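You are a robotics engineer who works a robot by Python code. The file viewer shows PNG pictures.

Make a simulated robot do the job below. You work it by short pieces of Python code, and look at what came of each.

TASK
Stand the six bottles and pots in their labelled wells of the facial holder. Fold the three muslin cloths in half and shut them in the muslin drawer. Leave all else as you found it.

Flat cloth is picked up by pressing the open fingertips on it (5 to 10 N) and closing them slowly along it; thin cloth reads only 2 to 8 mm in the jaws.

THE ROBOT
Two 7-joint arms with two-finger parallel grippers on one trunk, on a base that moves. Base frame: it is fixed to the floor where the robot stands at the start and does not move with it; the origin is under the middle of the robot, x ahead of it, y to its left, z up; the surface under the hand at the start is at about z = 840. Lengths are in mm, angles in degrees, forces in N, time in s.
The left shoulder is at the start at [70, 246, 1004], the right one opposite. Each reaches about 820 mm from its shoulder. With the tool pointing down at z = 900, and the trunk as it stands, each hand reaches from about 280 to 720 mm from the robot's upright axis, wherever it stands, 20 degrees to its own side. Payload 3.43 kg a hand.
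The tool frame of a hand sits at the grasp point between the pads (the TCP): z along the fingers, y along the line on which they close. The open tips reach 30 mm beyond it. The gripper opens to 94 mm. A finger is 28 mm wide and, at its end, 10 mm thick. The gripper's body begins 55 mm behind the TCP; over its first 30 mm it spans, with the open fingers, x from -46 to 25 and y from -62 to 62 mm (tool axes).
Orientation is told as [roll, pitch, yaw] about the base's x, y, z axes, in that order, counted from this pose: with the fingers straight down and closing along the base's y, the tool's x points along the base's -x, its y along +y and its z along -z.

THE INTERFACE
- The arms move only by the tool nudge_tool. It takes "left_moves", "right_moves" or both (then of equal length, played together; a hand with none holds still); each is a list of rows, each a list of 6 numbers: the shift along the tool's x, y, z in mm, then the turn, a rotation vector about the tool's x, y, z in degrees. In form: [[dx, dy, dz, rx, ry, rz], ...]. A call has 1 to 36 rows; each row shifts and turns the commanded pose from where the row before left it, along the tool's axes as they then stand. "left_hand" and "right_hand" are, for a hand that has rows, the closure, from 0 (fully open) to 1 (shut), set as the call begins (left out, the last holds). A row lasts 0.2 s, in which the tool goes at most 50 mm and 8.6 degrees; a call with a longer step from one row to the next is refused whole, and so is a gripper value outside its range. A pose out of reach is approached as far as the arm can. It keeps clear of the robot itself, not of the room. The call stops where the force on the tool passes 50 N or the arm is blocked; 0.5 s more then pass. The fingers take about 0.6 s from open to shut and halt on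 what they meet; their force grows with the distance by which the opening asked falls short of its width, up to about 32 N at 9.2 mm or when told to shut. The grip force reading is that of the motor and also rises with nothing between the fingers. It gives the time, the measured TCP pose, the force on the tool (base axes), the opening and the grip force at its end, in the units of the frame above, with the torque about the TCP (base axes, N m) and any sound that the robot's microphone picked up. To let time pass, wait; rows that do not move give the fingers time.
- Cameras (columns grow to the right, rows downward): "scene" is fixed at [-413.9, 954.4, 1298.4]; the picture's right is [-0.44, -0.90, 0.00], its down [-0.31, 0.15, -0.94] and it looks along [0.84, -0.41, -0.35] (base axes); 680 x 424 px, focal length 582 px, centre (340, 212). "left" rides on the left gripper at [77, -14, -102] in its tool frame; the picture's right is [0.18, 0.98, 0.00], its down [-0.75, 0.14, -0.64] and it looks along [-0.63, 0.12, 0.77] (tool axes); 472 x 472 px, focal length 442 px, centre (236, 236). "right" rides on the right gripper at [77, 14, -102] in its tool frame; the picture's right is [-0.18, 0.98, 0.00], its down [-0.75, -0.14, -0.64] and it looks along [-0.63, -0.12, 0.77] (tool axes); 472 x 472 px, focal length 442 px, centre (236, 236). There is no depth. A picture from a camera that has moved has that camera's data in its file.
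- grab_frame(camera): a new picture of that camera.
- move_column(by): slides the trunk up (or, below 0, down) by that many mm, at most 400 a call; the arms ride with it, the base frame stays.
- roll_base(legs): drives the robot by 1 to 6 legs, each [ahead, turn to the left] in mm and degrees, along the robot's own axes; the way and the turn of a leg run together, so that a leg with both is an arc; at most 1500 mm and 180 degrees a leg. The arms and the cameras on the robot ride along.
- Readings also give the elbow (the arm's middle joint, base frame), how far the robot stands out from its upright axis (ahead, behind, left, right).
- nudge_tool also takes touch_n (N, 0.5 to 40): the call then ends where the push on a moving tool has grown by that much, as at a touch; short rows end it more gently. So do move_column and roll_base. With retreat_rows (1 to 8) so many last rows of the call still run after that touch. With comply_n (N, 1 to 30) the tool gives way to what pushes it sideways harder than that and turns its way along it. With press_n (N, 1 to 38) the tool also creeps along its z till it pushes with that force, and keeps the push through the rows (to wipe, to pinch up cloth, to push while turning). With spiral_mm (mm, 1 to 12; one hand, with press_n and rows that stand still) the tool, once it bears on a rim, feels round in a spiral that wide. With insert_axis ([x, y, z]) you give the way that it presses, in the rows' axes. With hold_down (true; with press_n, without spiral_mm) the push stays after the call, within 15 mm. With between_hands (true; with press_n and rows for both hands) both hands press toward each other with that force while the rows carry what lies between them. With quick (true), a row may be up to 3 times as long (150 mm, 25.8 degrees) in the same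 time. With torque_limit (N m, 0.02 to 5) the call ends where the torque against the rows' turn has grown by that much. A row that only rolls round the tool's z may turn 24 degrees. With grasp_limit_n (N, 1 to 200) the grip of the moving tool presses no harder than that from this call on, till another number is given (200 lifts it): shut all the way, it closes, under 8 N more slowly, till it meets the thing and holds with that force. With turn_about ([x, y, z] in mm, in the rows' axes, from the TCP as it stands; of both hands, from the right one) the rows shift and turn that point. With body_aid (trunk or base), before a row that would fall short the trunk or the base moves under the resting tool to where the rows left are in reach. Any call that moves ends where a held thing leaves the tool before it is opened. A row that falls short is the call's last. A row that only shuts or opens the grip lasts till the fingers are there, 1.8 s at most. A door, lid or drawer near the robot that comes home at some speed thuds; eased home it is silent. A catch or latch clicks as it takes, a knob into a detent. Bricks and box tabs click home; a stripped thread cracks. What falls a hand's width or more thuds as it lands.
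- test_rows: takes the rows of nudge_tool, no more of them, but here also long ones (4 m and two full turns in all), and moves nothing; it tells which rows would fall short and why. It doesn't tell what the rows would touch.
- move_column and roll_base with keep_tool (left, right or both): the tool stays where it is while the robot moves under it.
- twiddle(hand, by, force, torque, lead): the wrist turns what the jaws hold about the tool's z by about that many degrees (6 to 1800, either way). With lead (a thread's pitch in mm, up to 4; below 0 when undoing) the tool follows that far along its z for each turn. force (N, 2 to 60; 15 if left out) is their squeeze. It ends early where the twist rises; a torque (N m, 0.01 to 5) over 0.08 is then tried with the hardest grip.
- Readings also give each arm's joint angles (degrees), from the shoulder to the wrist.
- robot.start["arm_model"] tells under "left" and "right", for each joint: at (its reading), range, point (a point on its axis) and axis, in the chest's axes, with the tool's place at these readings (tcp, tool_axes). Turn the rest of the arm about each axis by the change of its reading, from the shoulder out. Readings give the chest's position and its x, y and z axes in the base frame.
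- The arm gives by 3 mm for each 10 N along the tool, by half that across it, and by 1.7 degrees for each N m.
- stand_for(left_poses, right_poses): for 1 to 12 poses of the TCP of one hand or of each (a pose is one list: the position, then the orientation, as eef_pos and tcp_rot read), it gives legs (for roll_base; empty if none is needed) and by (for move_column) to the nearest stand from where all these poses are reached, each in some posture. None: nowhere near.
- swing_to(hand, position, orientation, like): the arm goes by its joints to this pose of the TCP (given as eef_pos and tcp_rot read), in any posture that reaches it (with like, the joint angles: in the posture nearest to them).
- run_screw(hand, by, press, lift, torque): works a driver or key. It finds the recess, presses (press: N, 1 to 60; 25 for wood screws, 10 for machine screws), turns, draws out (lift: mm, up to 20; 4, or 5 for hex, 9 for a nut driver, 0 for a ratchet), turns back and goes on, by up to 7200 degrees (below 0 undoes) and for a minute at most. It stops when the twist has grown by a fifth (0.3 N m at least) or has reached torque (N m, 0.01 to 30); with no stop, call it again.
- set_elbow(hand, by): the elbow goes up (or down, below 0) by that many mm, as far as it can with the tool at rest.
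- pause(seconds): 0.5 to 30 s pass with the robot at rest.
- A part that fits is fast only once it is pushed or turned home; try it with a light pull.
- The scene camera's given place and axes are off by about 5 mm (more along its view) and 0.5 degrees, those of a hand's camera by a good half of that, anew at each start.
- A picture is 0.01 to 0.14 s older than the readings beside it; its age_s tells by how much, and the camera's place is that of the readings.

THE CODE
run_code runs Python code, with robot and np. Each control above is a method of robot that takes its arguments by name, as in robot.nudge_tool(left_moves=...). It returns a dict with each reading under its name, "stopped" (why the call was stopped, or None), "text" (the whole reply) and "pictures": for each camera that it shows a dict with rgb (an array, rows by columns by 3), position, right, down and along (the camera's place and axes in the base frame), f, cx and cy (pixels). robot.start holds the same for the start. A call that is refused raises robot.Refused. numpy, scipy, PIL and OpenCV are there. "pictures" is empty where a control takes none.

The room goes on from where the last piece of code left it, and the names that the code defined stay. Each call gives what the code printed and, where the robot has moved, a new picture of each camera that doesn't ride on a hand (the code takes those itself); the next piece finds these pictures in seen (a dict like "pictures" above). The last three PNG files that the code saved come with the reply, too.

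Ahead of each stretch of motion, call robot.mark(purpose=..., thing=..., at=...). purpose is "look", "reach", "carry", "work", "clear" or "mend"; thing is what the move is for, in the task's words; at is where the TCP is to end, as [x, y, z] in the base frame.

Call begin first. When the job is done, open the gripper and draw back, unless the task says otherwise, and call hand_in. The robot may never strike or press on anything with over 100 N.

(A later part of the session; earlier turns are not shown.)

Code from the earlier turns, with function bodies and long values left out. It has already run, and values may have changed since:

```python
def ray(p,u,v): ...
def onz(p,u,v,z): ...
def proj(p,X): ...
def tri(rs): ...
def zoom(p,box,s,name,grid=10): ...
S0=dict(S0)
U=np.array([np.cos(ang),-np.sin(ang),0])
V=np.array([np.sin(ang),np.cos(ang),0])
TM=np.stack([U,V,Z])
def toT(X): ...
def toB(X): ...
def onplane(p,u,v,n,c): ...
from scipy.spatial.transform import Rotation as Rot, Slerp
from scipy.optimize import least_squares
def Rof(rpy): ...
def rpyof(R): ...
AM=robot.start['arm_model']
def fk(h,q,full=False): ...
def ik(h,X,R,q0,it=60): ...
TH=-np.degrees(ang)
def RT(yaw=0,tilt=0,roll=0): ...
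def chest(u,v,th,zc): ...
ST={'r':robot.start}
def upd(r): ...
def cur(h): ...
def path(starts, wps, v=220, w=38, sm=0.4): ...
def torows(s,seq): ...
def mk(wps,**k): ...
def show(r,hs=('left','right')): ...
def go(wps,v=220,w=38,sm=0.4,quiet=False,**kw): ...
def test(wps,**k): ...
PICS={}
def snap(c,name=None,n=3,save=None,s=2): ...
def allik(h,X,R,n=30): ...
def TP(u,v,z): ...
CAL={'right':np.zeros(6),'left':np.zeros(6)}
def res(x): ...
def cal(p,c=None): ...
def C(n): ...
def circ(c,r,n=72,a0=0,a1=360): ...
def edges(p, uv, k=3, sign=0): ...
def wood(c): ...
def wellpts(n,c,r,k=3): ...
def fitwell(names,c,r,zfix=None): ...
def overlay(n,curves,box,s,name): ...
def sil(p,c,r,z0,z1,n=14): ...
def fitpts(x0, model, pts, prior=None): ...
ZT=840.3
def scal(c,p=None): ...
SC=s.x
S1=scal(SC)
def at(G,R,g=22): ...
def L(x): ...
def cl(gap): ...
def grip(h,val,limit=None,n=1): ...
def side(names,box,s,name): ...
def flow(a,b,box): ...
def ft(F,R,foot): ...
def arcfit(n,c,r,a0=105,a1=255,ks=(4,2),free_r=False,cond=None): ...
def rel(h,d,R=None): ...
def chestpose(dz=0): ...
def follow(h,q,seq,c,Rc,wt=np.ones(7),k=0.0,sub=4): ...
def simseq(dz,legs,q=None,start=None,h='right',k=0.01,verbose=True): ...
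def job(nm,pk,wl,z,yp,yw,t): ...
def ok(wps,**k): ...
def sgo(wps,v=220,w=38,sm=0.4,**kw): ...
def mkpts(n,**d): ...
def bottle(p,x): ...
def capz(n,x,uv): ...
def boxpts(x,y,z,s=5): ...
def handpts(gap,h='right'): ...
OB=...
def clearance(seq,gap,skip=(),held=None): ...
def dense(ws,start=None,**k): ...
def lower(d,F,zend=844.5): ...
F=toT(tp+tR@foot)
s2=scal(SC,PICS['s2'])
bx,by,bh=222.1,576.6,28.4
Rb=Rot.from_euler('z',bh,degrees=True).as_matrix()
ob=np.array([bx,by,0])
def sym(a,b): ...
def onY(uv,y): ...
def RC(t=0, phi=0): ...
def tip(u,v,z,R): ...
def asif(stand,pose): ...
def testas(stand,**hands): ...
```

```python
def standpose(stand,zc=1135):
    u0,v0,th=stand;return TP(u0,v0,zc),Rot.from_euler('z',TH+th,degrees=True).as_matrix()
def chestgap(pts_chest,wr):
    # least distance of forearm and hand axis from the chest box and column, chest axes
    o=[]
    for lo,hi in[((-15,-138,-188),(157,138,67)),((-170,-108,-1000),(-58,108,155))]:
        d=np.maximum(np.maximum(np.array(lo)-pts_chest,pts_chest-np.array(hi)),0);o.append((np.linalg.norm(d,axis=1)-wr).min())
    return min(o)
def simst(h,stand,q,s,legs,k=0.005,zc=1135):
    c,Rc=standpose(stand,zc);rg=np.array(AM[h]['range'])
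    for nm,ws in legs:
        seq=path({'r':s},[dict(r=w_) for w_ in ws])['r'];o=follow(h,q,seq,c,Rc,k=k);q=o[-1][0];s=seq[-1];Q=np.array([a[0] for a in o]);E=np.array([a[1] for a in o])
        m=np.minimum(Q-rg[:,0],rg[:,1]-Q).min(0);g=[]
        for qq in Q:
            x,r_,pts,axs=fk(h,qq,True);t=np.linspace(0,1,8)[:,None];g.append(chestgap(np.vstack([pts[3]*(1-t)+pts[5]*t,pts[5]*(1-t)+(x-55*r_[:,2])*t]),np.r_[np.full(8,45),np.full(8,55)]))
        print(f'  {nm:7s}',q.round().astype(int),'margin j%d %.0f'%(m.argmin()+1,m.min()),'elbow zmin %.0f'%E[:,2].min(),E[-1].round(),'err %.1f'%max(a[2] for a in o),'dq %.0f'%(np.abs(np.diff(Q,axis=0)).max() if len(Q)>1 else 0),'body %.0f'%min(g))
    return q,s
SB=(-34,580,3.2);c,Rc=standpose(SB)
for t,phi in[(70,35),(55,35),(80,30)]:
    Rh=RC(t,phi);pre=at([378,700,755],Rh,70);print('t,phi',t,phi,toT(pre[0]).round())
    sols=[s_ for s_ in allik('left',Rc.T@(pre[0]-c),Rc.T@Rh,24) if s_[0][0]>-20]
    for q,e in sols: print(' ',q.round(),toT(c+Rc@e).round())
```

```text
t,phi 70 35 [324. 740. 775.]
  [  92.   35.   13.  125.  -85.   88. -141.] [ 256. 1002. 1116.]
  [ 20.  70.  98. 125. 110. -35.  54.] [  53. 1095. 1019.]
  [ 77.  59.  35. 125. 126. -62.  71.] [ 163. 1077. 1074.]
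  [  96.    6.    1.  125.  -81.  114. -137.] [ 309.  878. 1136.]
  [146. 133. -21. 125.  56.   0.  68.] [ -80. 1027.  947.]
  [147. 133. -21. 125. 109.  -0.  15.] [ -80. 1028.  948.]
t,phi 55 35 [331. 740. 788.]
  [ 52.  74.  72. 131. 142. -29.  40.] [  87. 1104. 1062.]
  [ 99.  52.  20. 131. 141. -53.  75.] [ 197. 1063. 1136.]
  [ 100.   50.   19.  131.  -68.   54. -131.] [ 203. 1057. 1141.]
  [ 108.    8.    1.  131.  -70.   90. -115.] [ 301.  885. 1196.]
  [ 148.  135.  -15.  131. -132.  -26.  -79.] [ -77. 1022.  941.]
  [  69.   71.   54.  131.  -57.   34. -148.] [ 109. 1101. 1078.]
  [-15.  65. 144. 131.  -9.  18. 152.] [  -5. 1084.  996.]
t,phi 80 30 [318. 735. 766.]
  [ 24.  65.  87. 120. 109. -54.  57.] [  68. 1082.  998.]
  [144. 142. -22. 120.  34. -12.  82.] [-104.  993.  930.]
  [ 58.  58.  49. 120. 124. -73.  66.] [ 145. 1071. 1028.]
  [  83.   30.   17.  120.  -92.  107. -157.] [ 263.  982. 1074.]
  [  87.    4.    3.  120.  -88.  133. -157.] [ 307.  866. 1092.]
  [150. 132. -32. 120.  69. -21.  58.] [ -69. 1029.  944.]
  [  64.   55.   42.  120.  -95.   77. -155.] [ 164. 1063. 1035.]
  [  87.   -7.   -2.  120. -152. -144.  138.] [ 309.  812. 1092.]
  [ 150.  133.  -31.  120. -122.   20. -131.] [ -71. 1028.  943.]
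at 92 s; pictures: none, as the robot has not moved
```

```python
s_p=tip(520,870,930,RC())
q_p,e,pts=ik('left',Rc.T@(s_p[0]-c),Rc.T@s_p[1],[110,35,60,95,-30,-100,-10]);print(q_p.round(),e)
D=240
for t,phi in[(45,0),(60,0),(45,20),(60,20),(35,35),(45,35),(55,45)]:
    Rh=RC(t,phi);print('t,phi',t,phi)
    simst('left',SB,q_p,s_p,[('pre',[tip(330,760,900,RC(t/2,phi/2)),at([378,700,755],Rh,70)]),('grasp',[at([378,700,755],Rh,15)]),('pull',[at([378-D,700,755],Rh,15)]),('off',[at([378-D,700,755],Rh,50)])])
```

```text
[112.  44.  62.  85. -45. -94. -29.] 2.898457019905882e-13
t,phi 45 0
  pre     [  90   31   46  136 -135 -100   65] margin j4 0 elbow zmin 1115 [ 274.  975. 1115.] err 20.0 dq 16 body 23
  grasp   [  88   28   44  125 -141  -90   62] margin j4 9 elbow zmin 1106 [ 281.  960. 1106.] err 0.0 dq 4 body 29
  pull    [  48   30   42  140 -141 -151   94] margin j4 3 elbow zmin 943 [193. 966. 943.] err 0.0 dq 11 body -12
  off     [  38   33   45  144 -142 -161   94] margin j4 0 elbow zmin 923 [154. 980. 923.] err 0.0 dq 5 body -33
t,phi 60 0
  pre     [  77   29   43  132 -148 -120   78] margin j4 0 elbow zmin 1057 [ 268.  964. 1057.] err 53.6 dq 15 body -5
  grasp   [  81   24   41  122 -150 -108   77] margin j4 13 elbow zmin 1060 [ 282.  945. 1072.] err 0.0 dq 5 body 23
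  pull    [  36   32   43  132 -157 -160   94] margin j6 4 elbow zmin 915 [149. 972. 915.] err 0.0 dq 10 body 5
  off     [  28   34   45  133 -162 -164   93] margin j6 0 elbow zmin 903 [113. 980. 903.] err 1.6 dq 4 body -23
t,phi 45 20
  pre     [  78   62   53  139 -164  -59   34] margin j4 0 elbow zmin 1085 [ 158. 1082. 1085.] err 35.5 dq 24 body 55
  grasp   [  67   55   64  127 -164  -56   31] margin j5 0 elbow zmin 1048 [ 178. 1060. 1048.] err 19.9 dq 4 body 59
  pull    [  69   24   18  144 -164 -122   92] margin j4 0 elbow zmin 1013 [ 256.  953. 1013.] err 124.4 dq 23 body 6
  off     [  69   21   14  144 -164 -135  101] margin j4 0 elbow zmin 1009 [ 260.  941. 1009.] err 28.3 dq 5 body 24
t,phi 60 20
  pre     [  78   55   39  139 -164  -79   55] margin j4 0 elbow zmin 1071 [ 183. 1064. 1073.] err 92.3 dq 23 body 27
  grasp   [  98   11   17  125 -164  -92   98] margin j5 0 elbow zmin 1090 [ 306.  893. 1149.] err 83.1 dq 13 body 39
  pull    [  60   19   17  135 -163 -148  106] margin j5 0 elbow zmin 972 [242. 928. 972.] err 12.8 dq 9 body 42
  off     [  55   23   15  138 -164 -156  108] margin j5 0 elbow zmin 958 [222. 945. 958.] err 0.5 dq 4 body 48
t,phi 35 35
  pre     [  79   72   59  132 -154  -22    0] margin j4 0 elbow zmin 1098 [ 115. 1103. 1098.] err 0.7 dq 20 body 127
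  grasp   [  68   61   67  122 -160  -24    7] margin j5 4 elbow zmin 1063 [ 156. 1078. 1063.] err 0.0 dq 4 body 133
  pull    [ -66   68  147  144 -164  -35   -5] margin j1 0 elbow zmin 1041 [ -94. 1087. 1063.] err 154.0 dq 29 body 37
  off     [ -66  147  131  144 -164 -117  104] margin j1 0 elbow zmin 1069 [ 231. 1018. 1211.] err 395.7 dq 52 body 39
t,phi 45 35
  pre     [  45   75   87  133 -164  -24    7] margin j4 0 elbow zmin 1062 [  78. 1106. 1062.] err 31.4 dq 27 body 109
  grasp   [  26   63  107  123 -164  -26  -12] margin j5 0 elbow zmin 996 [  86. 1078.  996.] err 10.3 dq 6 body 116
  pull    [ -66   47  147  144 -164  -10  -68] margin j1 0 elbow zmin 984 [-169. 1021. 1028.] err 144.3 dq 22 body 13
  off     [ -66   52  147  144 -164   -2  -77] margin j1 0 elbow zmin 1029 [-156. 1037. 1034.] err 119.6 dq 4 body 15
t,phi 55 45
  pre     [  -2   71  132  124 -164    1  -38] margin j4 0 elbow zmin 1021 [  24. 1097. 1021.] err 43.5 dq 53 body 123
  grasp   [  12   61  120  117 -159   -4  -41] margin j5 1 elbow zmin 979 [  57. 1073.  979.] err 0.0 dq 6 body 157
  pull    [ -66   63  147  137 -137   15 -108] margin j1 0 elbow zmin 978 [-115. 1073. 1053.] err 139.3 dq 16 body 54
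  off     [ -59   82  146  137 -122   35 -127] margin j3 0 elbow zmin 1060 [ -31. 1111. 1084.] err 33.7 dq 8 body 94
at 92 s; pictures: none, as the robot has not moved
```

```python
import itertools,time
def score(h,stand,q,s,ws,zc,k=0.005,step=400):
    c,Rc=standpose(stand,zc);rg=np.array(AM[h]['range'])
    q=ik(h,Rc.T@(s[0]-c),Rc.T@s[1],q,it=25)[0]
    seq=path({'r':s},[dict(r=w_) for w_ in ws],v=step,w=70)['r'];o=follow(h,q,seq,c,Rc,k=k,sub=3);Q=np.array([a[0] for a in o])
    m=np.minimum(Q-rg[:,0],rg[:,1]-Q).min(0);g=[]
    for qq in Q:
        x,r_,pts,axs=fk(h,qq,True);t=np.linspace(0,1,8)[:,None];g.append(chestgap(np.vstack([pts[3]*(1-t)+pts[5]*t,pts[5]*(1-t)+(x-55*r_[:,2])*t]),np.r_[np.full(8,45),np.full(8,55)]))
    return dict(m=round(m.min()),j=int(m.argmin()+1),err=round(max(a[2] for a in o)),body=round(min(g)),q=Q[-1].round().astype(int).tolist())
c,Rc=standpose(SB);s_r=tip(480,600,960,RC())
q_r,e,pts=ik('right',Rc.T@(s_r[0]-c),Rc.T@s_r[1],[120,25,60,100,70,95,-60]);print(q_r.round(),e)
t0=time.time()
for h,q0,s0 in[('left',q_p,s_p),('right',q_r,s_r)]:
  for zc,vv,t,phi in itertools.product((1135,1260),(630,700),(35,50),(0,15 if h=='left' else -20)):
    Rh=RC(t,phi);ws=[tip(350,vv,880,RC(t/2,phi/2)),at([378,vv,755],Rh,60),at([378,vv,755],Rh,15),at([378-D,vv,755],Rh,15),at([378-D,vv,755],Rh,45)]
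    print(h,zc,vv,t,phi,score(h,SB,q0,s0,ws,zc))
print(time.time()-t0)
```

```text
[111.  15.  71.  83.  83.  96. -52.] 1.3852166855259825e-13
left 1135 630 35 0 {'m': 4, 'j': 4, 'err': 0, 'body': -55, 'q': [83, -18, 45, 140, -91, -129, 122]}
left 1135 630 35 15 {'m': 0, 'j': 4, 'err': 18, 'body': -35, 'q': [56, 24, 43, 144, -148, -127, 80]}
left 1135 630 50 0 {'m': 0, 'j': 2, 'err': 34, 'body': -45, 'q': [75, -23, 36, 132, -63, -164, 159]}
left 1135 630 50 15 {'m': 3, 'j': 5, 'err': 0, 'body': -9, 'q': [44, 23, 39, 139, -161, -142, 82]}
left 1135 700 35 0 {'m': 0, 'j': 4, 'err': 29, 'body': -34, 'q': [57, 25, 41, 144, -120, -153, 103]}
left 1135 700 35 15 {'m': 0, 'j': 4, 'err': 78, 'body': -6, 'q': [69, 39, 24, 144, -164, -113, 76]}
left 1135 700 50 0 {'m': 0, 'j': 6, 'err': 3, 'body': -14, 'q': [37, 33, 43, 140, -145, -164, 97]}
left 1135 700 50 15 {'m': 0, 'j': 4, 'err': 34, 'body': 10, 'q': [57, 28, 22, 144, -164, -142, 95]}
left 1260 630 35 0 {'m': 25, 'j': 4, 'err': 0, 'body': 27, 'q': [50, 7, 40, 119, -131, -128, 93]}
left 1260 630 35 15 {'m': 0, 'j': 5, 'err': 11, 'body': 51, 'q': [50, 20, 37, 124, -164, -106, 78]}
left 1260 630 50 0 {'m': 19, 'j': 6, 'err': 0, 'body': -2, 'q': [36, 9, 41, 109, -142, -145, 99]}
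left 1260 630 50 15 {'m': 0, 'j': 5, 'err': 20, 'body': 7, 'q': [44, 12, 31, 114, -164, -126, 92]}
left 1260 700 35 0 {'m': 11, 'j': 5, 'err': 0, 'body': 47, 'q': [46, 27, 40, 126, -153, -121, 80]}
left 1260 700 35 15 {'m': 0, 'j': 5, 'err': 54, 'body': 75, 'q': [61, 22, 22, 129, -164, -105, 90]}
left 1260 700 50 0 {'m': 0, 'j': 5, 'err': 0, 'body': 3, 'q': [34, 27, 41, 116, -164, -134, 87]}
left 1260 700 50 15 {'m': 0, 'j': 5, 'err': 59, 'body': 43, 'q': [51, 15, 19, 119, -164, -130, 104]}
right 1135 630 35 0 {'m': 0, 'j': 2, 'err': 32, 'body': -53, 'q': [85, -23, 54, 124, 14, 123, 31]}
right 1135 630 35 -20 {'m': 5, 'j': 2, 'err': 0, 'body': -45, 'q': [82, -18, 45, 136, -17, 122, 33]}
right 1135 630 50 0 {'m': 0, 'j': 2, 'err': 83, 'body': -35, 'q': [75, -23, 45, 118, -12, 153, 15]}
right 1135 630 50 -20 {'m': 0, 'j': 2, 'err': 43, 'body': -45, 'q': [75, -23, 37, 129, -38, 151, 16]}
right 1135 700 35 0 {'m': 0, 'j': 2, 'err': 68, 'body': -46, 'q': [80, -23, 58, 111, 12, 125, 21]}
right 1135 700 35 -20 {'m': 0, 'j': 2, 'err': 18, 'body': -45, 'q': [83, -23, 52, 124, -4, 114, 33]}
right 1135 700 50 0 {'m': 0, 'j': 2, 'err': 116, 'body': -21, 'q': [70, -23, 49, 106, -18, 155, 3]}
right 1135 700 50 -20 {'m': 0, 'j': 2, 'err': 64, 'body': -45, 'q': [71, -23, 44, 118, -33, 143, 11]}
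right 1260 630 35 0 {'m': 0, 'j': 2, 'err': 22, 'body': -3, 'q': [62, -23, 36, 105, -1, 116, 30]}
right 1260 630 35 -20 {'m': 16, 'j': 2, 'err': 0, 'body': 15, 'q': [57, -7, 34, 115, -35, 111, 28]}
right 1260 630 50 0 {'m': 0, 'j': 2, 'err': 54, 'body': 14, 'q': [50, -23, 29, 95, -26, 141, 15]}
right 1260 630 50 -20 {'m': 0, 'j': 2, 'err': 0, 'body': 4, 'q': [54, -23, 22, 105, -42, 132, 24]}
right 1260 700 35 0 {'m': 0, 'j': 2, 'err': 51, 'body': 10, 'q': [54, -23, 43, 91, -5, 117, 17]}
right 1260 700 35 -20 {'m': 1, 'j': 2, 'err': 0, 'body': 1, 'q': [60, -22, 36, 104, -18, 104, 34]}
right 1260 700 50 0 {'m': 0, 'j': 2, 'err': 72, 'body': 15, 'q': [41, -23, 37, 82, -33, 138, 2]}
right 1260 700 50 -20 {'m': 0, 'j': 2, 'err': 25, 'body': 13, 'q': [49, -23, 30, 95, -38, 124, 19]}
0.718031644821167
at 92 s; pictures: none, as the robot has not moved
```

```python
OB['gel']=(796,886.8,20,953)
robot.mark(purpose='clear',thing='cleansing gel bottle',at=L(TP(530,924,940)))
r=grip('right',cl(56))
p0,R0_=cur('right');T0=toT(p0)
wp=[dict(right=(TP(T0[0]-50,T0[1]-2.6,T0[2]+10),R0_),v=130),dict(right=(TP(700,888,948),RT(-2,13))),dict(right=(TP(530,924,940),RT(-54.5,0)))]
cc=clearance(dense(wp,v=200),56);print(cc);simseq(0,[('c',[x_['right'] for x_ in wp])])
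assert min(cc.values())>3
r=sgo(wp,v=200);snap('right','r34',save='a.png');print(r['stands out'])
```

```text
t 92.1 stopped: None | base [222.1, 576.6, 28.6] chest z 1134.9
  right T [792.4 886.9 931.1] rot [ -0.1 -15.2  -7.2] F [0.3 0.4 0.2] gap 56.2 grip 0.0 q [  90.   18.   86.   47.   50.   96. -143.] elbow [ 587.  587. 1132.]
  > right joints allow a turn about the tool's z of: [340.0, -30.0]
{'mist': 6, 'gel': 8, 'holder': 29, 'wall': 29}
  c        [ 90  16  90  82  55 109 -56] min margin j7 32 elbow z 1133..1157 end [ 585.  593. 1133.] err 0.0 dq 9
t 95.2 stopped: None | base [222.1, 576.6, 28.6] chest z 1135.9
  right T [529.3 923.3 940.4] rot [  0.    0.  -64.5] F [0.2 0.5 0. ] gap 56.2 grip 0.0 q [ 84.  16.  97.  83.  44. 116. -60.] elbow [ 583.  592. 1107.]
  > right joints allow a turn about the tool's z of: [280.0, -120.0]
[580.0, 270.0, 470.0, 370.0]
at 95 s; pictures: scene, a.png
```

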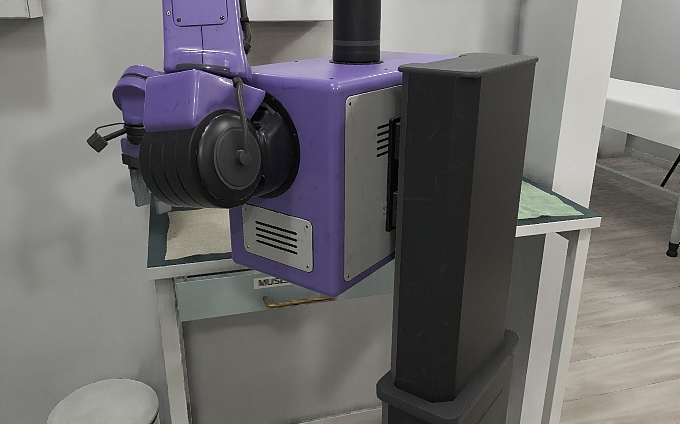

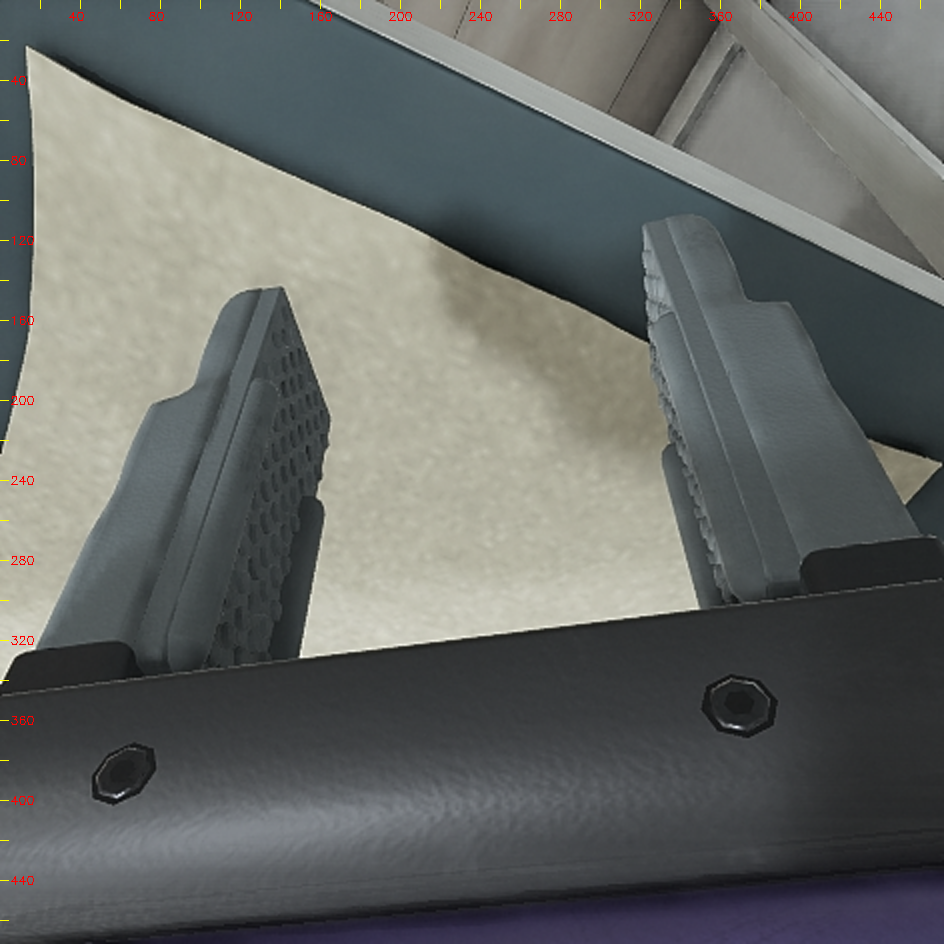

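```python
for uv in[(13,23),(471,231.5)]: print(toT(onz(C('r34'),*uv,842)).round(1))
print('table left edge',toT(onz(C('r34'),160,5,ZT)).round(1),toT(onz(C('r34'),470,151,ZT)).round(1))
robot.mark(purpose='reach',thing='muslin drawer handle',at=L(at([378,668,755],RC(35),15)[0]))
r=upd(robot.roll_base(legs=[[0,-22],[-154,-13.5]]));show(r)
def stand_now():
    x,y,h=ST['r']['robot x, y, heading'];t=toT([x,y,0]);return (t[0],t[1],h-TH)
print(stand_now());snap('right','r35',save='a.png')
r=upd(robot.move_column(by=118));show(r);snap('right','r36',save='b.png');snap('left','l3',save='c.png')
```

```text
[432.6 908.5 842. ]
[688.5 903.8 842. ]
table left edge [486.  940.7 840.3] [650.9 943.2 840.3]
t 98.5 stopped: None | base [70.5, 576.8, -7.2] chest z 1135.7
  left T [ 297.8 1005.6 1104.9] rot [-0.1  0.2 -7.4] F [0.8 0.2 0.1] gap 94.1 grip 0.1 q [170. -19. -42. 121.  46. -78. -29.] elbow [ 102.  756. 1407.]
  right T [487.4 599.  939.5] rot [  -0.1   -0.1 -100. ] F [0.1 0.4 0.2] gap 56.2 grip 0.0 q [ 82.  16.  99.  83.  42. 118. -61.] elbow [ 337.  300. 1102.]
(np.float64(-31.64778761943539), np.float64(580.2300470837365), np.float64(2.8904940304480062))
t 100.4 stopped: None | base [70.5, 576.8, -7.2] chest z 1253.5
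  left T [ 296.8 1005.7 1222.9] rot [ 0.   0.1 -7.5] F [ 0.2 -0.5  0.5] gap 94.1 grip 0.0 q [170. -19. -42. 121.  45. -78. -30.] elbow [ 102.  757. 1525.]
  right T [ 486.6  599.  1056.8] rot [ 0.000e+00 -1.000e-01 -1.001e+02] F [-0.1  0.5 -0.1] gap 56.2 grip 0.1 q [ 82.  16.  98.  82.  43. 117. -61.] elbow [ 337.  300. 1220.]
at 100 s; pictures: scene, a.png, b.png, c.png
```

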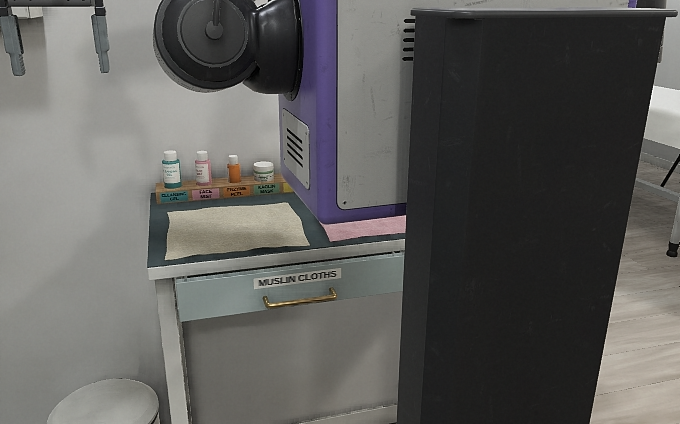

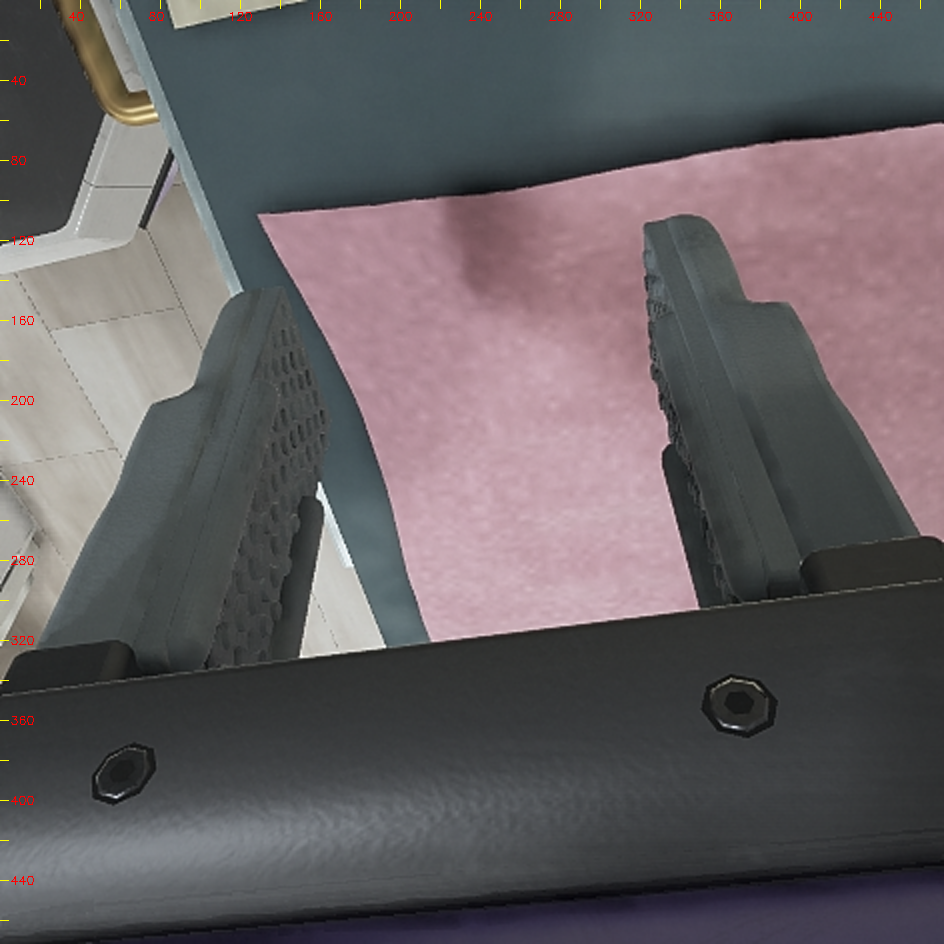

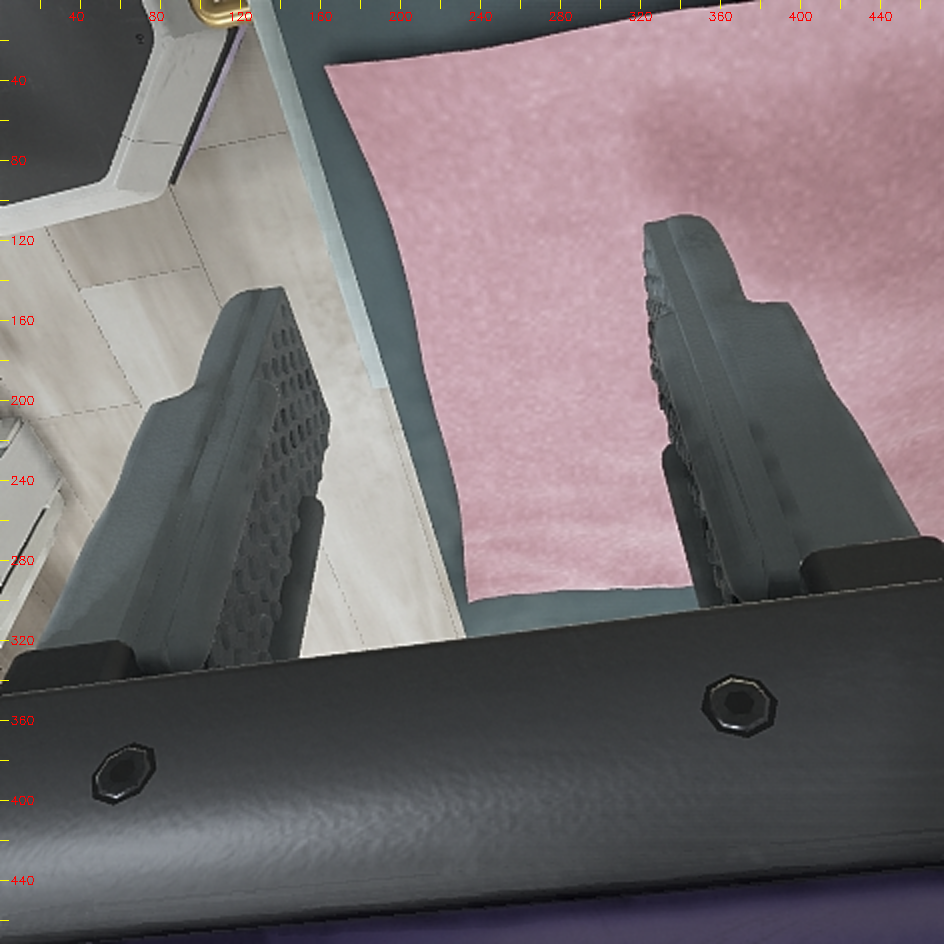

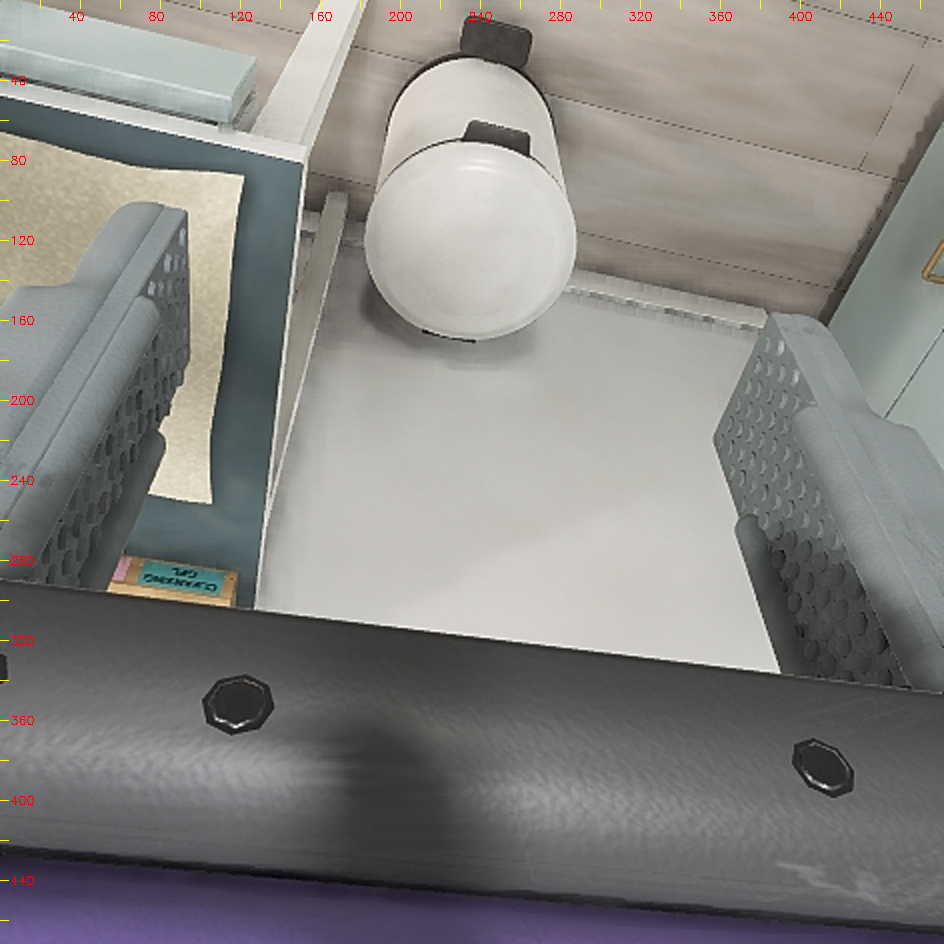

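```python
SB=stand_now();c,Rc=chestpose()
X,e=tri([ray(C('r35'),58.5,52),ray(C('l0'),343,200),ray(S1,335,296)]);print('bar corner',toT(X).round(1),np.round(e,1))
for n,uv in[('r35',(129,107)),('r36',(162,33)),('r36',(234,301)),('r35',(87,14))]: print(n,toT(onz(C(n),*uv,842)).round(1))
print('base',[toT(onz(C('r36'),*uv,220)).round() for uv in[(82,97),(118,15),(0,118)]])
Rh=RC(35);pre=at([378,668,755],Rh,80)
q0=np.array(ST['r']['left_joint angles'])
for like in([75,25,45,105,-100,-70,35],[85,20,35,105,-90,-70,35]):
    q1,e,pts=ik('left',Rc.T@(pre[0]-c),Rc.T@pre[1],like);print(q1.round(),round(e,1))
    for t in np.linspace(0,1,9):
        x,r_,pts,axs=fk('left',q0*(1-t)+q1*t,True);print('   tip',toT(c+Rc@(x+30*r_[:,2])).round(),'wrist',toT(c+Rc@pts[5]).round(),'elbow',toT(c+Rc@pts[3]).round())
    simst('left',SB,q1,pre,[('grasp',[at([378,668,755],Rh,15)]),('pull',[at([378-245,668,755],Rh,15)]),('off',[at([378-245,668,755],Rh,45)]),('up',[tip(150,690,850,RC(25)),tip(330,800,900,RC(10)),tip(500,880,960,RC())])],zc=c[2])
```

```text
bar corner [377.1 605.5 755.9] [3.2 2.2 1.4]
r35 [435.9 599.7 842. ]
r36 [435.4 600.2 842. ]
r36 [433.  327.8 842. ]
r35 [432.4 641.1 842. ]
base [array([ 96., 355., 220.]), array([231., 498., 220.]), array([-107.,  343.,  220.])]
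[  87.   13.   39.  117. -134.  -82.   68.] 0.0
   tip [ 297. 1006. 1193.] wrist [ 297. 1006. 1413.] elbow [ 102.  756. 1525.]
   tip [ 250. 1014. 1134.] wrist [ 349.  978. 1327.] elbow [ 153.  775. 1509.]
   tip [ 231. 1035. 1099.] wrist [ 373.  940. 1237.] elbow [ 200.  792. 1484.]
   tip [ 246. 1049. 1059.] wrist [ 372.  896. 1153.] elbow [ 240.  810. 1450.]
   tip [ 282. 1038.  998.] wrist [ 352.  847. 1083.] elbow [ 272.  826. 1408.]
   tip [318. 988. 920.] wrist [ 320.  797. 1030.] elbow [ 296.  843. 1362.]
   tip [340. 899. 846.] wrist [283. 749. 997.] elbow [ 309.  859. 1313.]
   tip [347. 784. 800.] wrist [249. 705. 980.] elbow [ 313.  874. 1263.]
   tip [349. 668. 796.] wrist [223. 668. 976.] elbow [ 308.  890. 1213.]
  grasp   [  81   10   37  103 -139  -71   64] margin j5 25 elbow zmin 1183 [ 305.  875. 1183.] err 0.0 dq 5 body 89
  pull    [  54    9   34  119 -137 -121   94] margin j5 24 elbow zmin 1064 [ 243.  870. 1064.] err 0.0 dq 9 body 36
  off     [  52   11   36  124 -134 -129   97] margin j4 20 elbow zmin 1057 [ 235.  879. 1057.] err 0.0 dq 4 body 33
  up      [112  44  47  90 -51 -75 -35] margin j4 0 elbow zmin 1066 [ 231. 1025. 1320.] err 28.3 dq 16 body -38
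[  90.    9.   36.  117. -133.  -79.   72.] 0.0
   tip [ 297. 1006. 1193.] wrist [ 297. 1006. 1413.] elbow [ 102.  756. 1525.]
   tip [ 252. 1016. 1137.] wrist [ 348.  978. 1331.] elbow [ 151.  772. 1510.]
   tip [ 234. 1038. 1104.] wrist [ 373.  941. 1244.] elbow [ 197.  788. 1486.]
   tip [ 250. 1053. 1068.] wrist [ 374.  898. 1163.] elbow [ 236.  803. 1453.]
   tip [ 289. 1043. 1010.] wrist [ 357.  851. 1092.] elbow [ 268.  817. 1414.]
   tip [328. 995. 934.] wrist [ 326.  801. 1038.] elbow [ 292.  831. 1370.]
   tip [351. 907. 857.] wrist [ 289.  753. 1001.] elbow [ 308.  845. 1324.]
   tip [355. 791. 806.] wrist [253. 707. 982.] elbow [ 315.  859. 1275.]
   tip [349. 668. 796.] wrist [223. 668. 976.] elbow [ 313.  872. 1227.]
  grasp   [  83    7   34  103 -138  -70   67] margin j5 26 elbow zmin 1194 [ 309.  861. 1194.] err 0.0 dq 5 body 89
  pull    [  56    6   32  119 -134 -120   98] margin j4 25 elbow zmin 1072 [ 252.  854. 1072.] err 0.0 dq 9 body 32
  off     [  54    8   34  124 -130 -129  101] margin j4 20 elbow zmin 1065 [ 245.  863. 1065.] err 0.0 dq 4 body 28
  up      [115  42  43  90 -49 -72 -37] margin j4 0 elbow zmin 1074 [ 234. 1018. 1331.] err 28.5 dq 16 body -39
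at 100 s; pictures: none, as the robot has not moved
```

```python
pre=tip(340,680,885,RC(26))
q1,e,pts=ik('left',Rc.T@(pre[0]-c),Rc.T@pre[1],[95,20,40,120,-110,-75,40]);print(q1.round(),round(e,1))
for t in np.linspace(0,1,7):
    x,r_,pts,axs=fk('left',q0*(1-t)+q1*t,True);print('   tip',toT(c+Rc@(x+30*r_[:,2])).round(),'wrist',toT(c+Rc@pts[5]).round(),'elbow',toT(c+Rc@pts[3]).round())
D=235
simst('left',SB,q1,pre,[('pre',[at([378,668,755],Rh,55)]),('grasp',[at([378,668,755],Rh,15)]),('pull',[at([378-D,668,755],Rh,15)]),('off',[at([378-D,668,755],Rh,42)]),('up',[tip(145,720,815,RC(38)),tip(190,760,835,RC(35)),tip(330,820,850,RC(15)),tip(400,850,900,RC(5)),tip(500,880,960,RC())])],zc=c[2])
```

```text
[ 101.   24.   46.  131. -116.  -77.   52.] 0.0
   tip [ 297. 1006. 1193.] wrist [ 297. 1006. 1413.] elbow [ 102.  756. 1525.]
   tip [ 236. 1000. 1110.] wrist [ 349.  965. 1295.] elbow [ 159.  789. 1509.]
   tip [ 212. 1008. 1059.] wrist [ 357.  906. 1190.] elbow [ 209.  821. 1479.]
   tip [232. 995. 997.] wrist [ 333.  838. 1114.] elbow [ 249.  852. 1438.]
   tip [269. 929. 922.] wrist [ 297.  772. 1074.] elbow [ 277.  883. 1390.]
   tip [304. 812. 872.] wrist [ 263.  717. 1067.] elbow [ 292.  913. 1338.]
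   tip [340. 680. 885.] wrist [ 244.  680. 1083.] elbow [ 292.  943. 1286.]
  pre     [  82   15   41  112 -137  -79   64] margin j4 14 elbow zmin 1191 [ 301.  899. 1191.] err 0.0 dq 7 body 67
  grasp   [  78   12   40  103 -140  -73   61] margin j5 24 elbow zmin 1174 [ 300.  887. 1174.] err 0.0 dq 4 body 106
  pull    [  54   12   36  119 -140 -119   90] margin j5 23 elbow zmin 1064 [ 240.  884. 1064.] err 0.0 dq 8 body 40
  off     [  52   14   37  124 -137 -126   92] margin j4 20 elbow zmin 1059 [ 233.  891. 1059.] err 0.0 dq 3 body 36
  up      [ 125  -20  -23   90 -152   55   42] margin j4 0 elbow zmin 1063 [ 271.  754. 1391.] err 7.8 dq 26 body 7
at 100 s; pictures: none, as the robot has not moved
```

```python
r=upd(robot.swing_to(hand='left',position=L(pre[0]),orientation=L(rpyof(pre[1])),like=L(q1)));show(r)
snap('left','l4',save='a.png')
```

```text
t 104.2 stopped: None | base [70.5, 576.8, -7.2] chest z 1253.3
  left T [326.7 679.6 911.8] rot [ 2.590e+01  1.000e-01 -1.002e+02] F [-0.1  0.6 -0.5] gap 94.1 grip 0.1 q [ 104.   22.   44.  131. -116.  -74.   54.] elbow [ 294.  932. 1298.]
  right T [ 486.8  599.1 1058.1] rot [   0.     0.  -100.1] F [0.3 0.7 0.4] gap 56.2 grip 0.1 q [ 83.  16.  98.  83.  43. 117. -61.] elbow [ 337.  300. 1221.]
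at 104 s; pictures: scene, a.png
```

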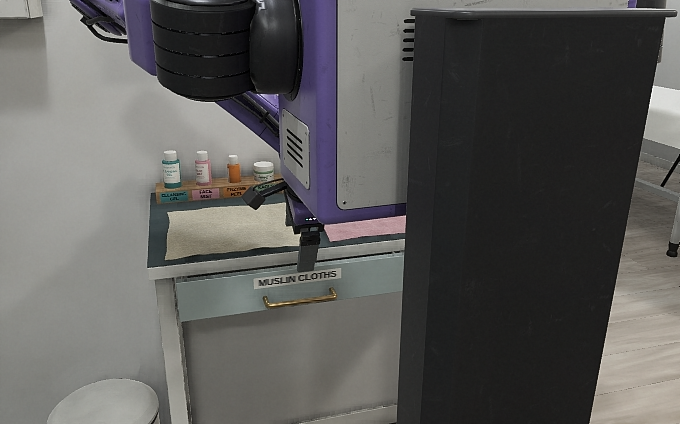

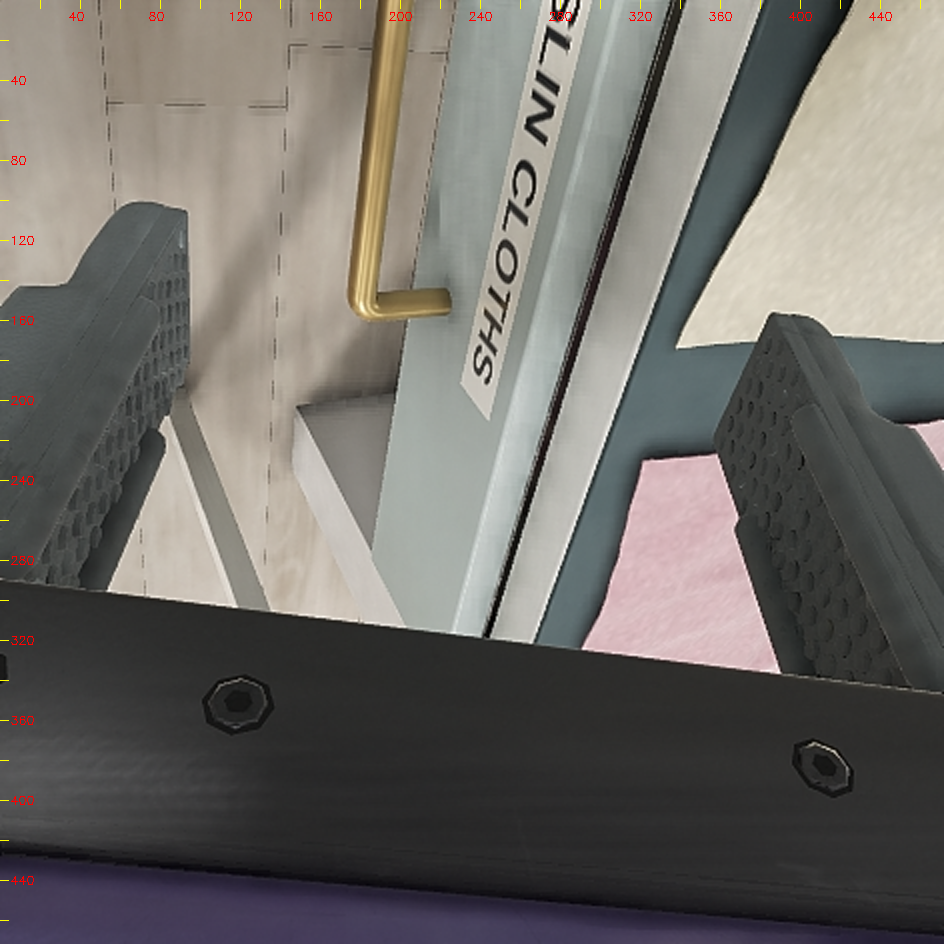

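```python
zoom(PICS['l4'],(60,90,240,210),7,'a.png');zoom(PICS['l4'],(310,145,420,245),8,'b.png');zoom(PICS['r35'],(20,0,140,120),8,'c.png')
p=C('l4');tp,tR=p['tool']
for s in(-1,1):
    for x in(14,-14): print(s,x,proj(p,tp+tR@np.array([x,48.5*s,30])).round(1))
```

```text
-1 14 [88.5 98.8]
-1 -14 [ 90.7 174.9]
1 14 [384.3 150.2]
1 -14 [354.7 215.5]
at 104 s; pictures: a.png, b.png, c.png
```

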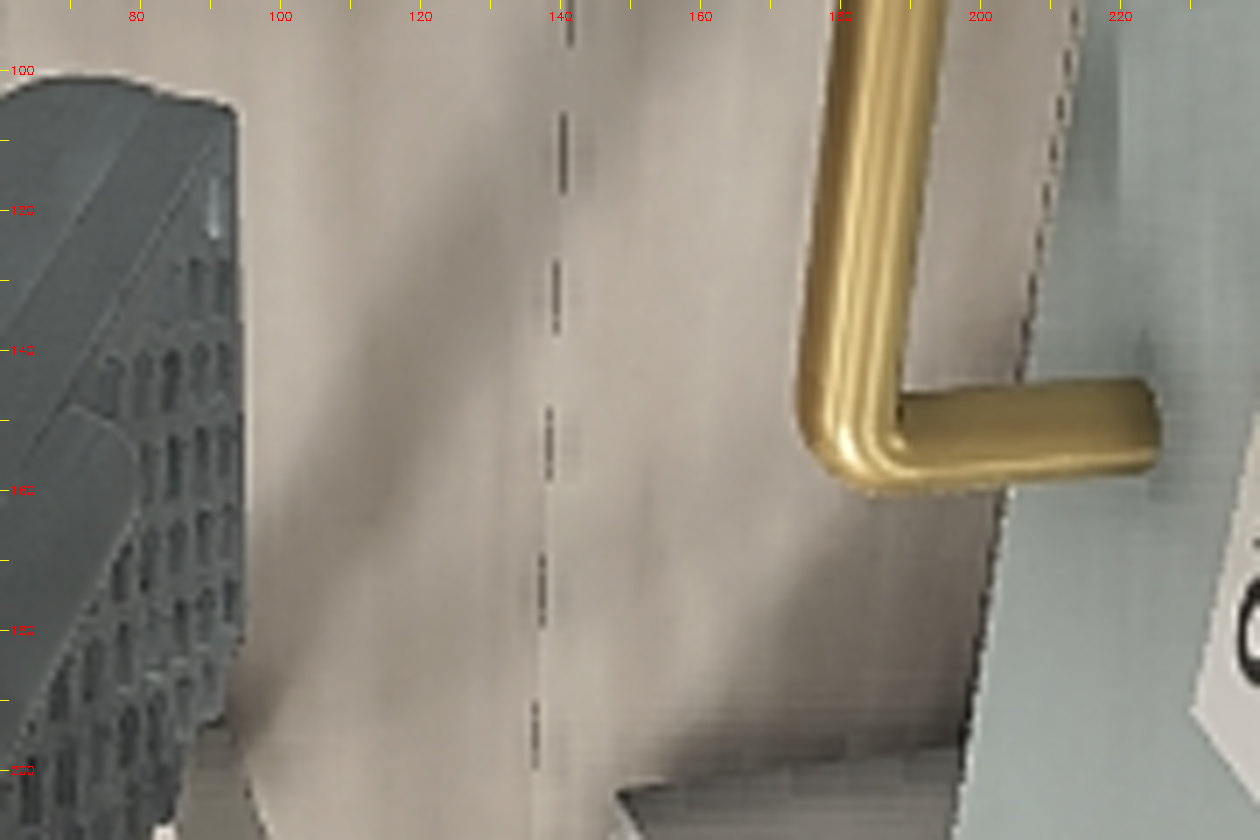

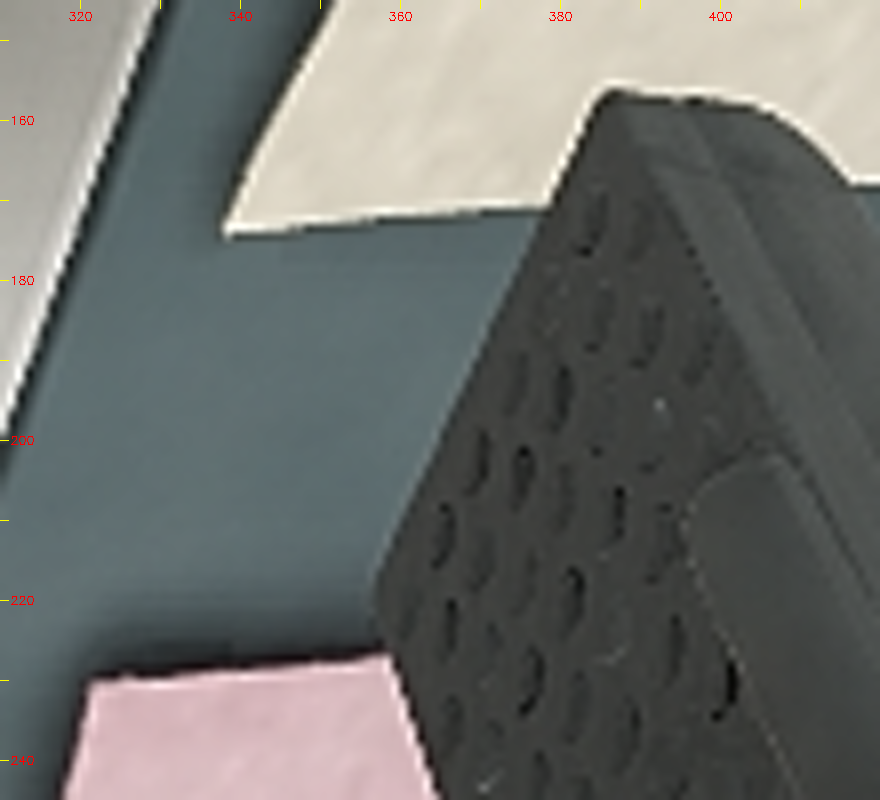

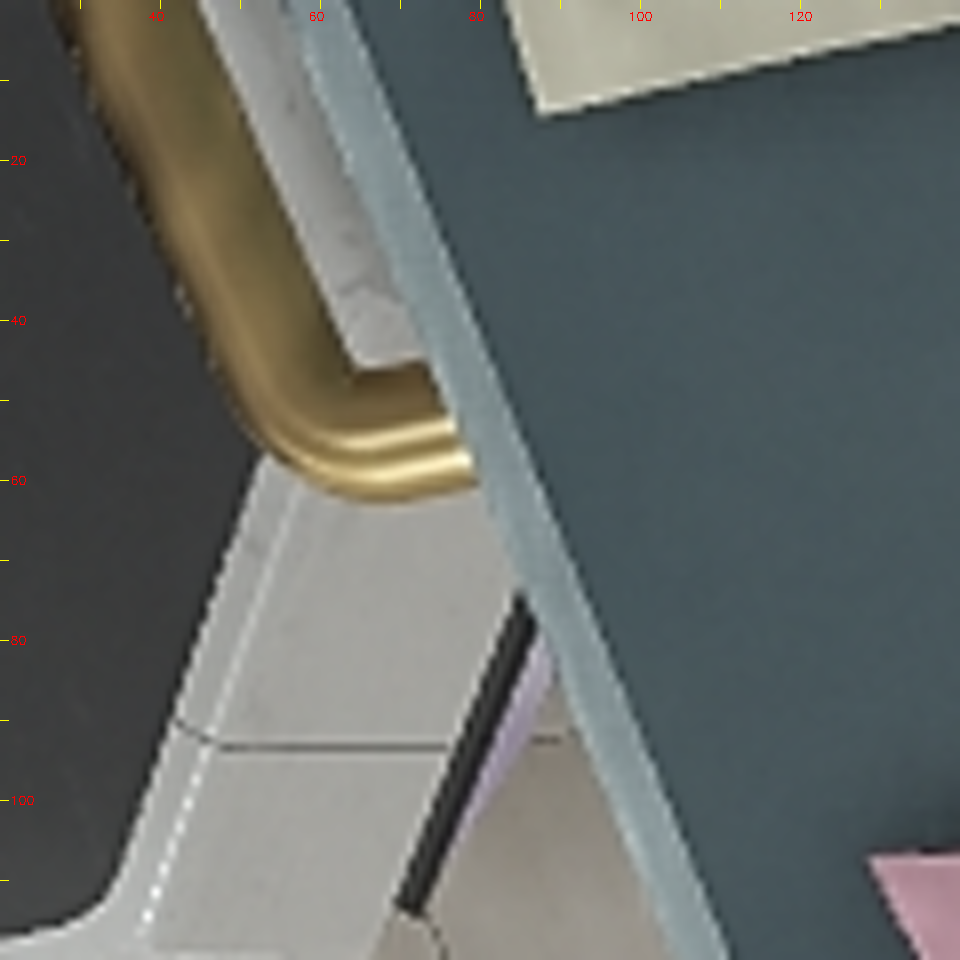

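```python
obsL=[((14,-1),(93.8,105)),((-14,-1),(95,181)),((14,1),(385.5,156)),((-14,1),(356.3,219))]
SH=[((338,174.3),(87.5,14.3)),((321.3,230),(128.7,107.2)),((180.5,153.8),(58.5,55))]
def resL(x):
    p=cal(PICS['l4'],x);tp,tR=p['tool'];r=[]
    for (xx,s),uv in obsL: r+=list((proj(p,tp+tR@np.array([xx*1.01,s*48.53,30]))-uv)/0.8)
    for a,b_ in SH: r.append(tri([ray(p,*a),ray(C('r35'),*b_)])[1][0]/0.7)
    return np.r_[r,x[:3]/2.5,x[3:]/0.3]
s=least_squares(resL,np.zeros(6));print(s.x.round(2),s.fun.round(1));CAL['left']=s.x
for a,b_ in SH: X,e=tri([ray(C('l4'),*a),ray(C('r35'),*b_)]);print(toT(X).round(1),np.round(e,1))
zb=toT(X)[2];bar=toT(onz(C('l4'),190.5,60,zb));print('bar',bar.round(1),'root',toT(onz(C('l4'),222,150.7,zb)).round(1))
X,e=tri([ray(C('l4'),230.5,191.5),ray(C('l0'),309.5,234)]);print('label corner',toT(X).round(1),np.round(e,1))
X,e=tri([ray(C('l4'),180.5,153.8),ray(C('l0'),343,198.5)]);print('corner',toT(X).round(1),np.round(e,1))
H=np.array([bar[0],668,zb]);DA=np.array([np.cos(np.radians(.55)),np.sin(np.radians(.55)),0])
He=H-D*DA
for nm,up in [('a',[tip(150,715,818,RC(38)),tip(200,720,835,RC(35)),tip(320,720,860,RC(28)),tip(400,760,920,RC(15)),tip(500,870,960,RC())]),('b',[tip(150,700,820,RC(38)),tip(200,700,835,RC(35)),tip(330,700,865,RC(26)),tip(420,780,930,RC(14)),tip(510,870,960,RC())])]:
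    legs=[('grasp',[at(H,Rh,55),at(H,Rh,15)]),('pull',[at(He,Rh,15)]),('off',[at(He,Rh,40)]),('up',up)]
    simst('left',SB,ST['r']['left_joint angles'],cur('left'),legs,zc=c[2])
    print(robot.test_rows(left_moves=torows(cur('left'),[w_ for l_ in legs for w_ in l_[1]]))['text'])
```

```text
[ 1.52 -1.59 -0.78  0.27  0.09  0.08] [-0.2  0.4  0.2 -0.5  0.1 -0.8 -0.3  1.4  1.   0.8  0.6  0.6 -0.6 -0.3
  0.9  0.3  0.3]
[432.5 640.4 842.6] [0.7 0.7]
[435.9 599.5 843.2] [0.6 0.6]
[375.2 606.6 755.9] [0.4 0.4]
bar [374.5 668.9 755.9] root [406.3 606.  755.9]
label corner [408.8 582.8 773.1] [0.5 0.5]
corner [376.6 603.3 751. ] [0.6 0.6]
  grasp   [  80   11   38  104 -140  -73   63] margin j4 14 elbow zmin 1180 [ 303.  880. 1180.] err 0.0 dq 7 body 67
  pull    [  54   10   35  119 -137 -120   93] margin j5 24 elbow zmin 1066 [ 244.  874. 1066.] err 0.0 dq 8 body 37
  off     [  53   11   36  123 -135 -127   95] margin j4 21 elbow zmin 1061 [ 238.  881. 1061.] err 0.0 dq 3 body 33
  up      [116  40  41  91 -48 -71 -37] margin j4 3 elbow zmin 1066 [ 238. 1010. 1336.] err 0.0 dq 19 body -19
every row is in reach
  grasp   [  80   11   38  104 -140  -73   63] margin j4 14 elbow zmin 1180 [ 303.  880. 1180.] err 0.0 dq 7 body 67
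  pull    [  54   10   35  119 -137 -120   93] margin j5 24 elbow zmin 1066 [ 244.  874. 1066.] err 0.0 dq 8 body 37
  off     [  53   11   36  123 -135 -127   95] margin j4 21 elbow zmin 1061 [ 238.  881. 1061.] err 0.0 dq 3 body 33
  up      [110  42  49  88 -51 -76 -35] margin j4 5 elbow zmin 1065 [ 240. 1016. 1316.] err 0.0 dq 15 body -20
every row is in reach
at 104 s; pictures: scene
```

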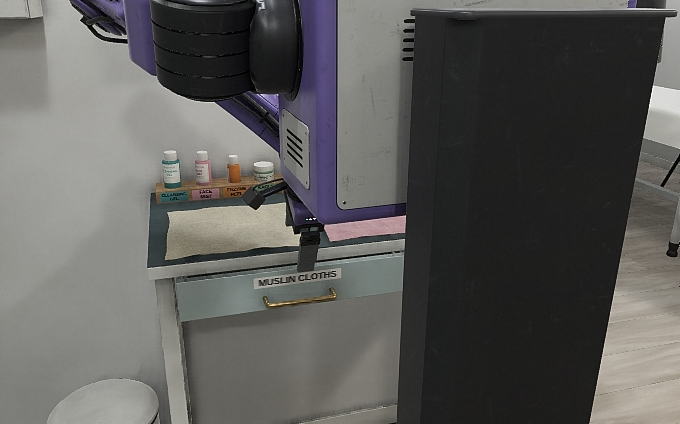

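```python
Rh=RC(37);H=np.array([375.2,668,754.8])
r=sgo([dict(left=at(H,Rh,80)),dict(left=at(H,Rh,44),v=110)],v=170,left_hand=cl(24))
snap('left','l5')
overlay('l5',[toB(np.c_[np.full(40,H[0]),np.linspace(606,733,40),np.full(40,H[2])])],(100,0,380,330),4,'a.png')
```

```text
t 105.9 stopped: None | base [70.5, 576.8, -7.2] chest z 1254.0
  left T [349.1 668.1 790.1] rot [  37.1    0.1 -100. ] F [ 0.3  0.4 -0.6] gap 23.5 grip 0.0 q [  82.   11.   37.  110. -138.  -79.   69.] elbow [ 305.  881. 1191.]
  > left joints allow a turn about the tool's z of: [270.0, -150.0]
at 106 s; pictures: scene, a.png
```

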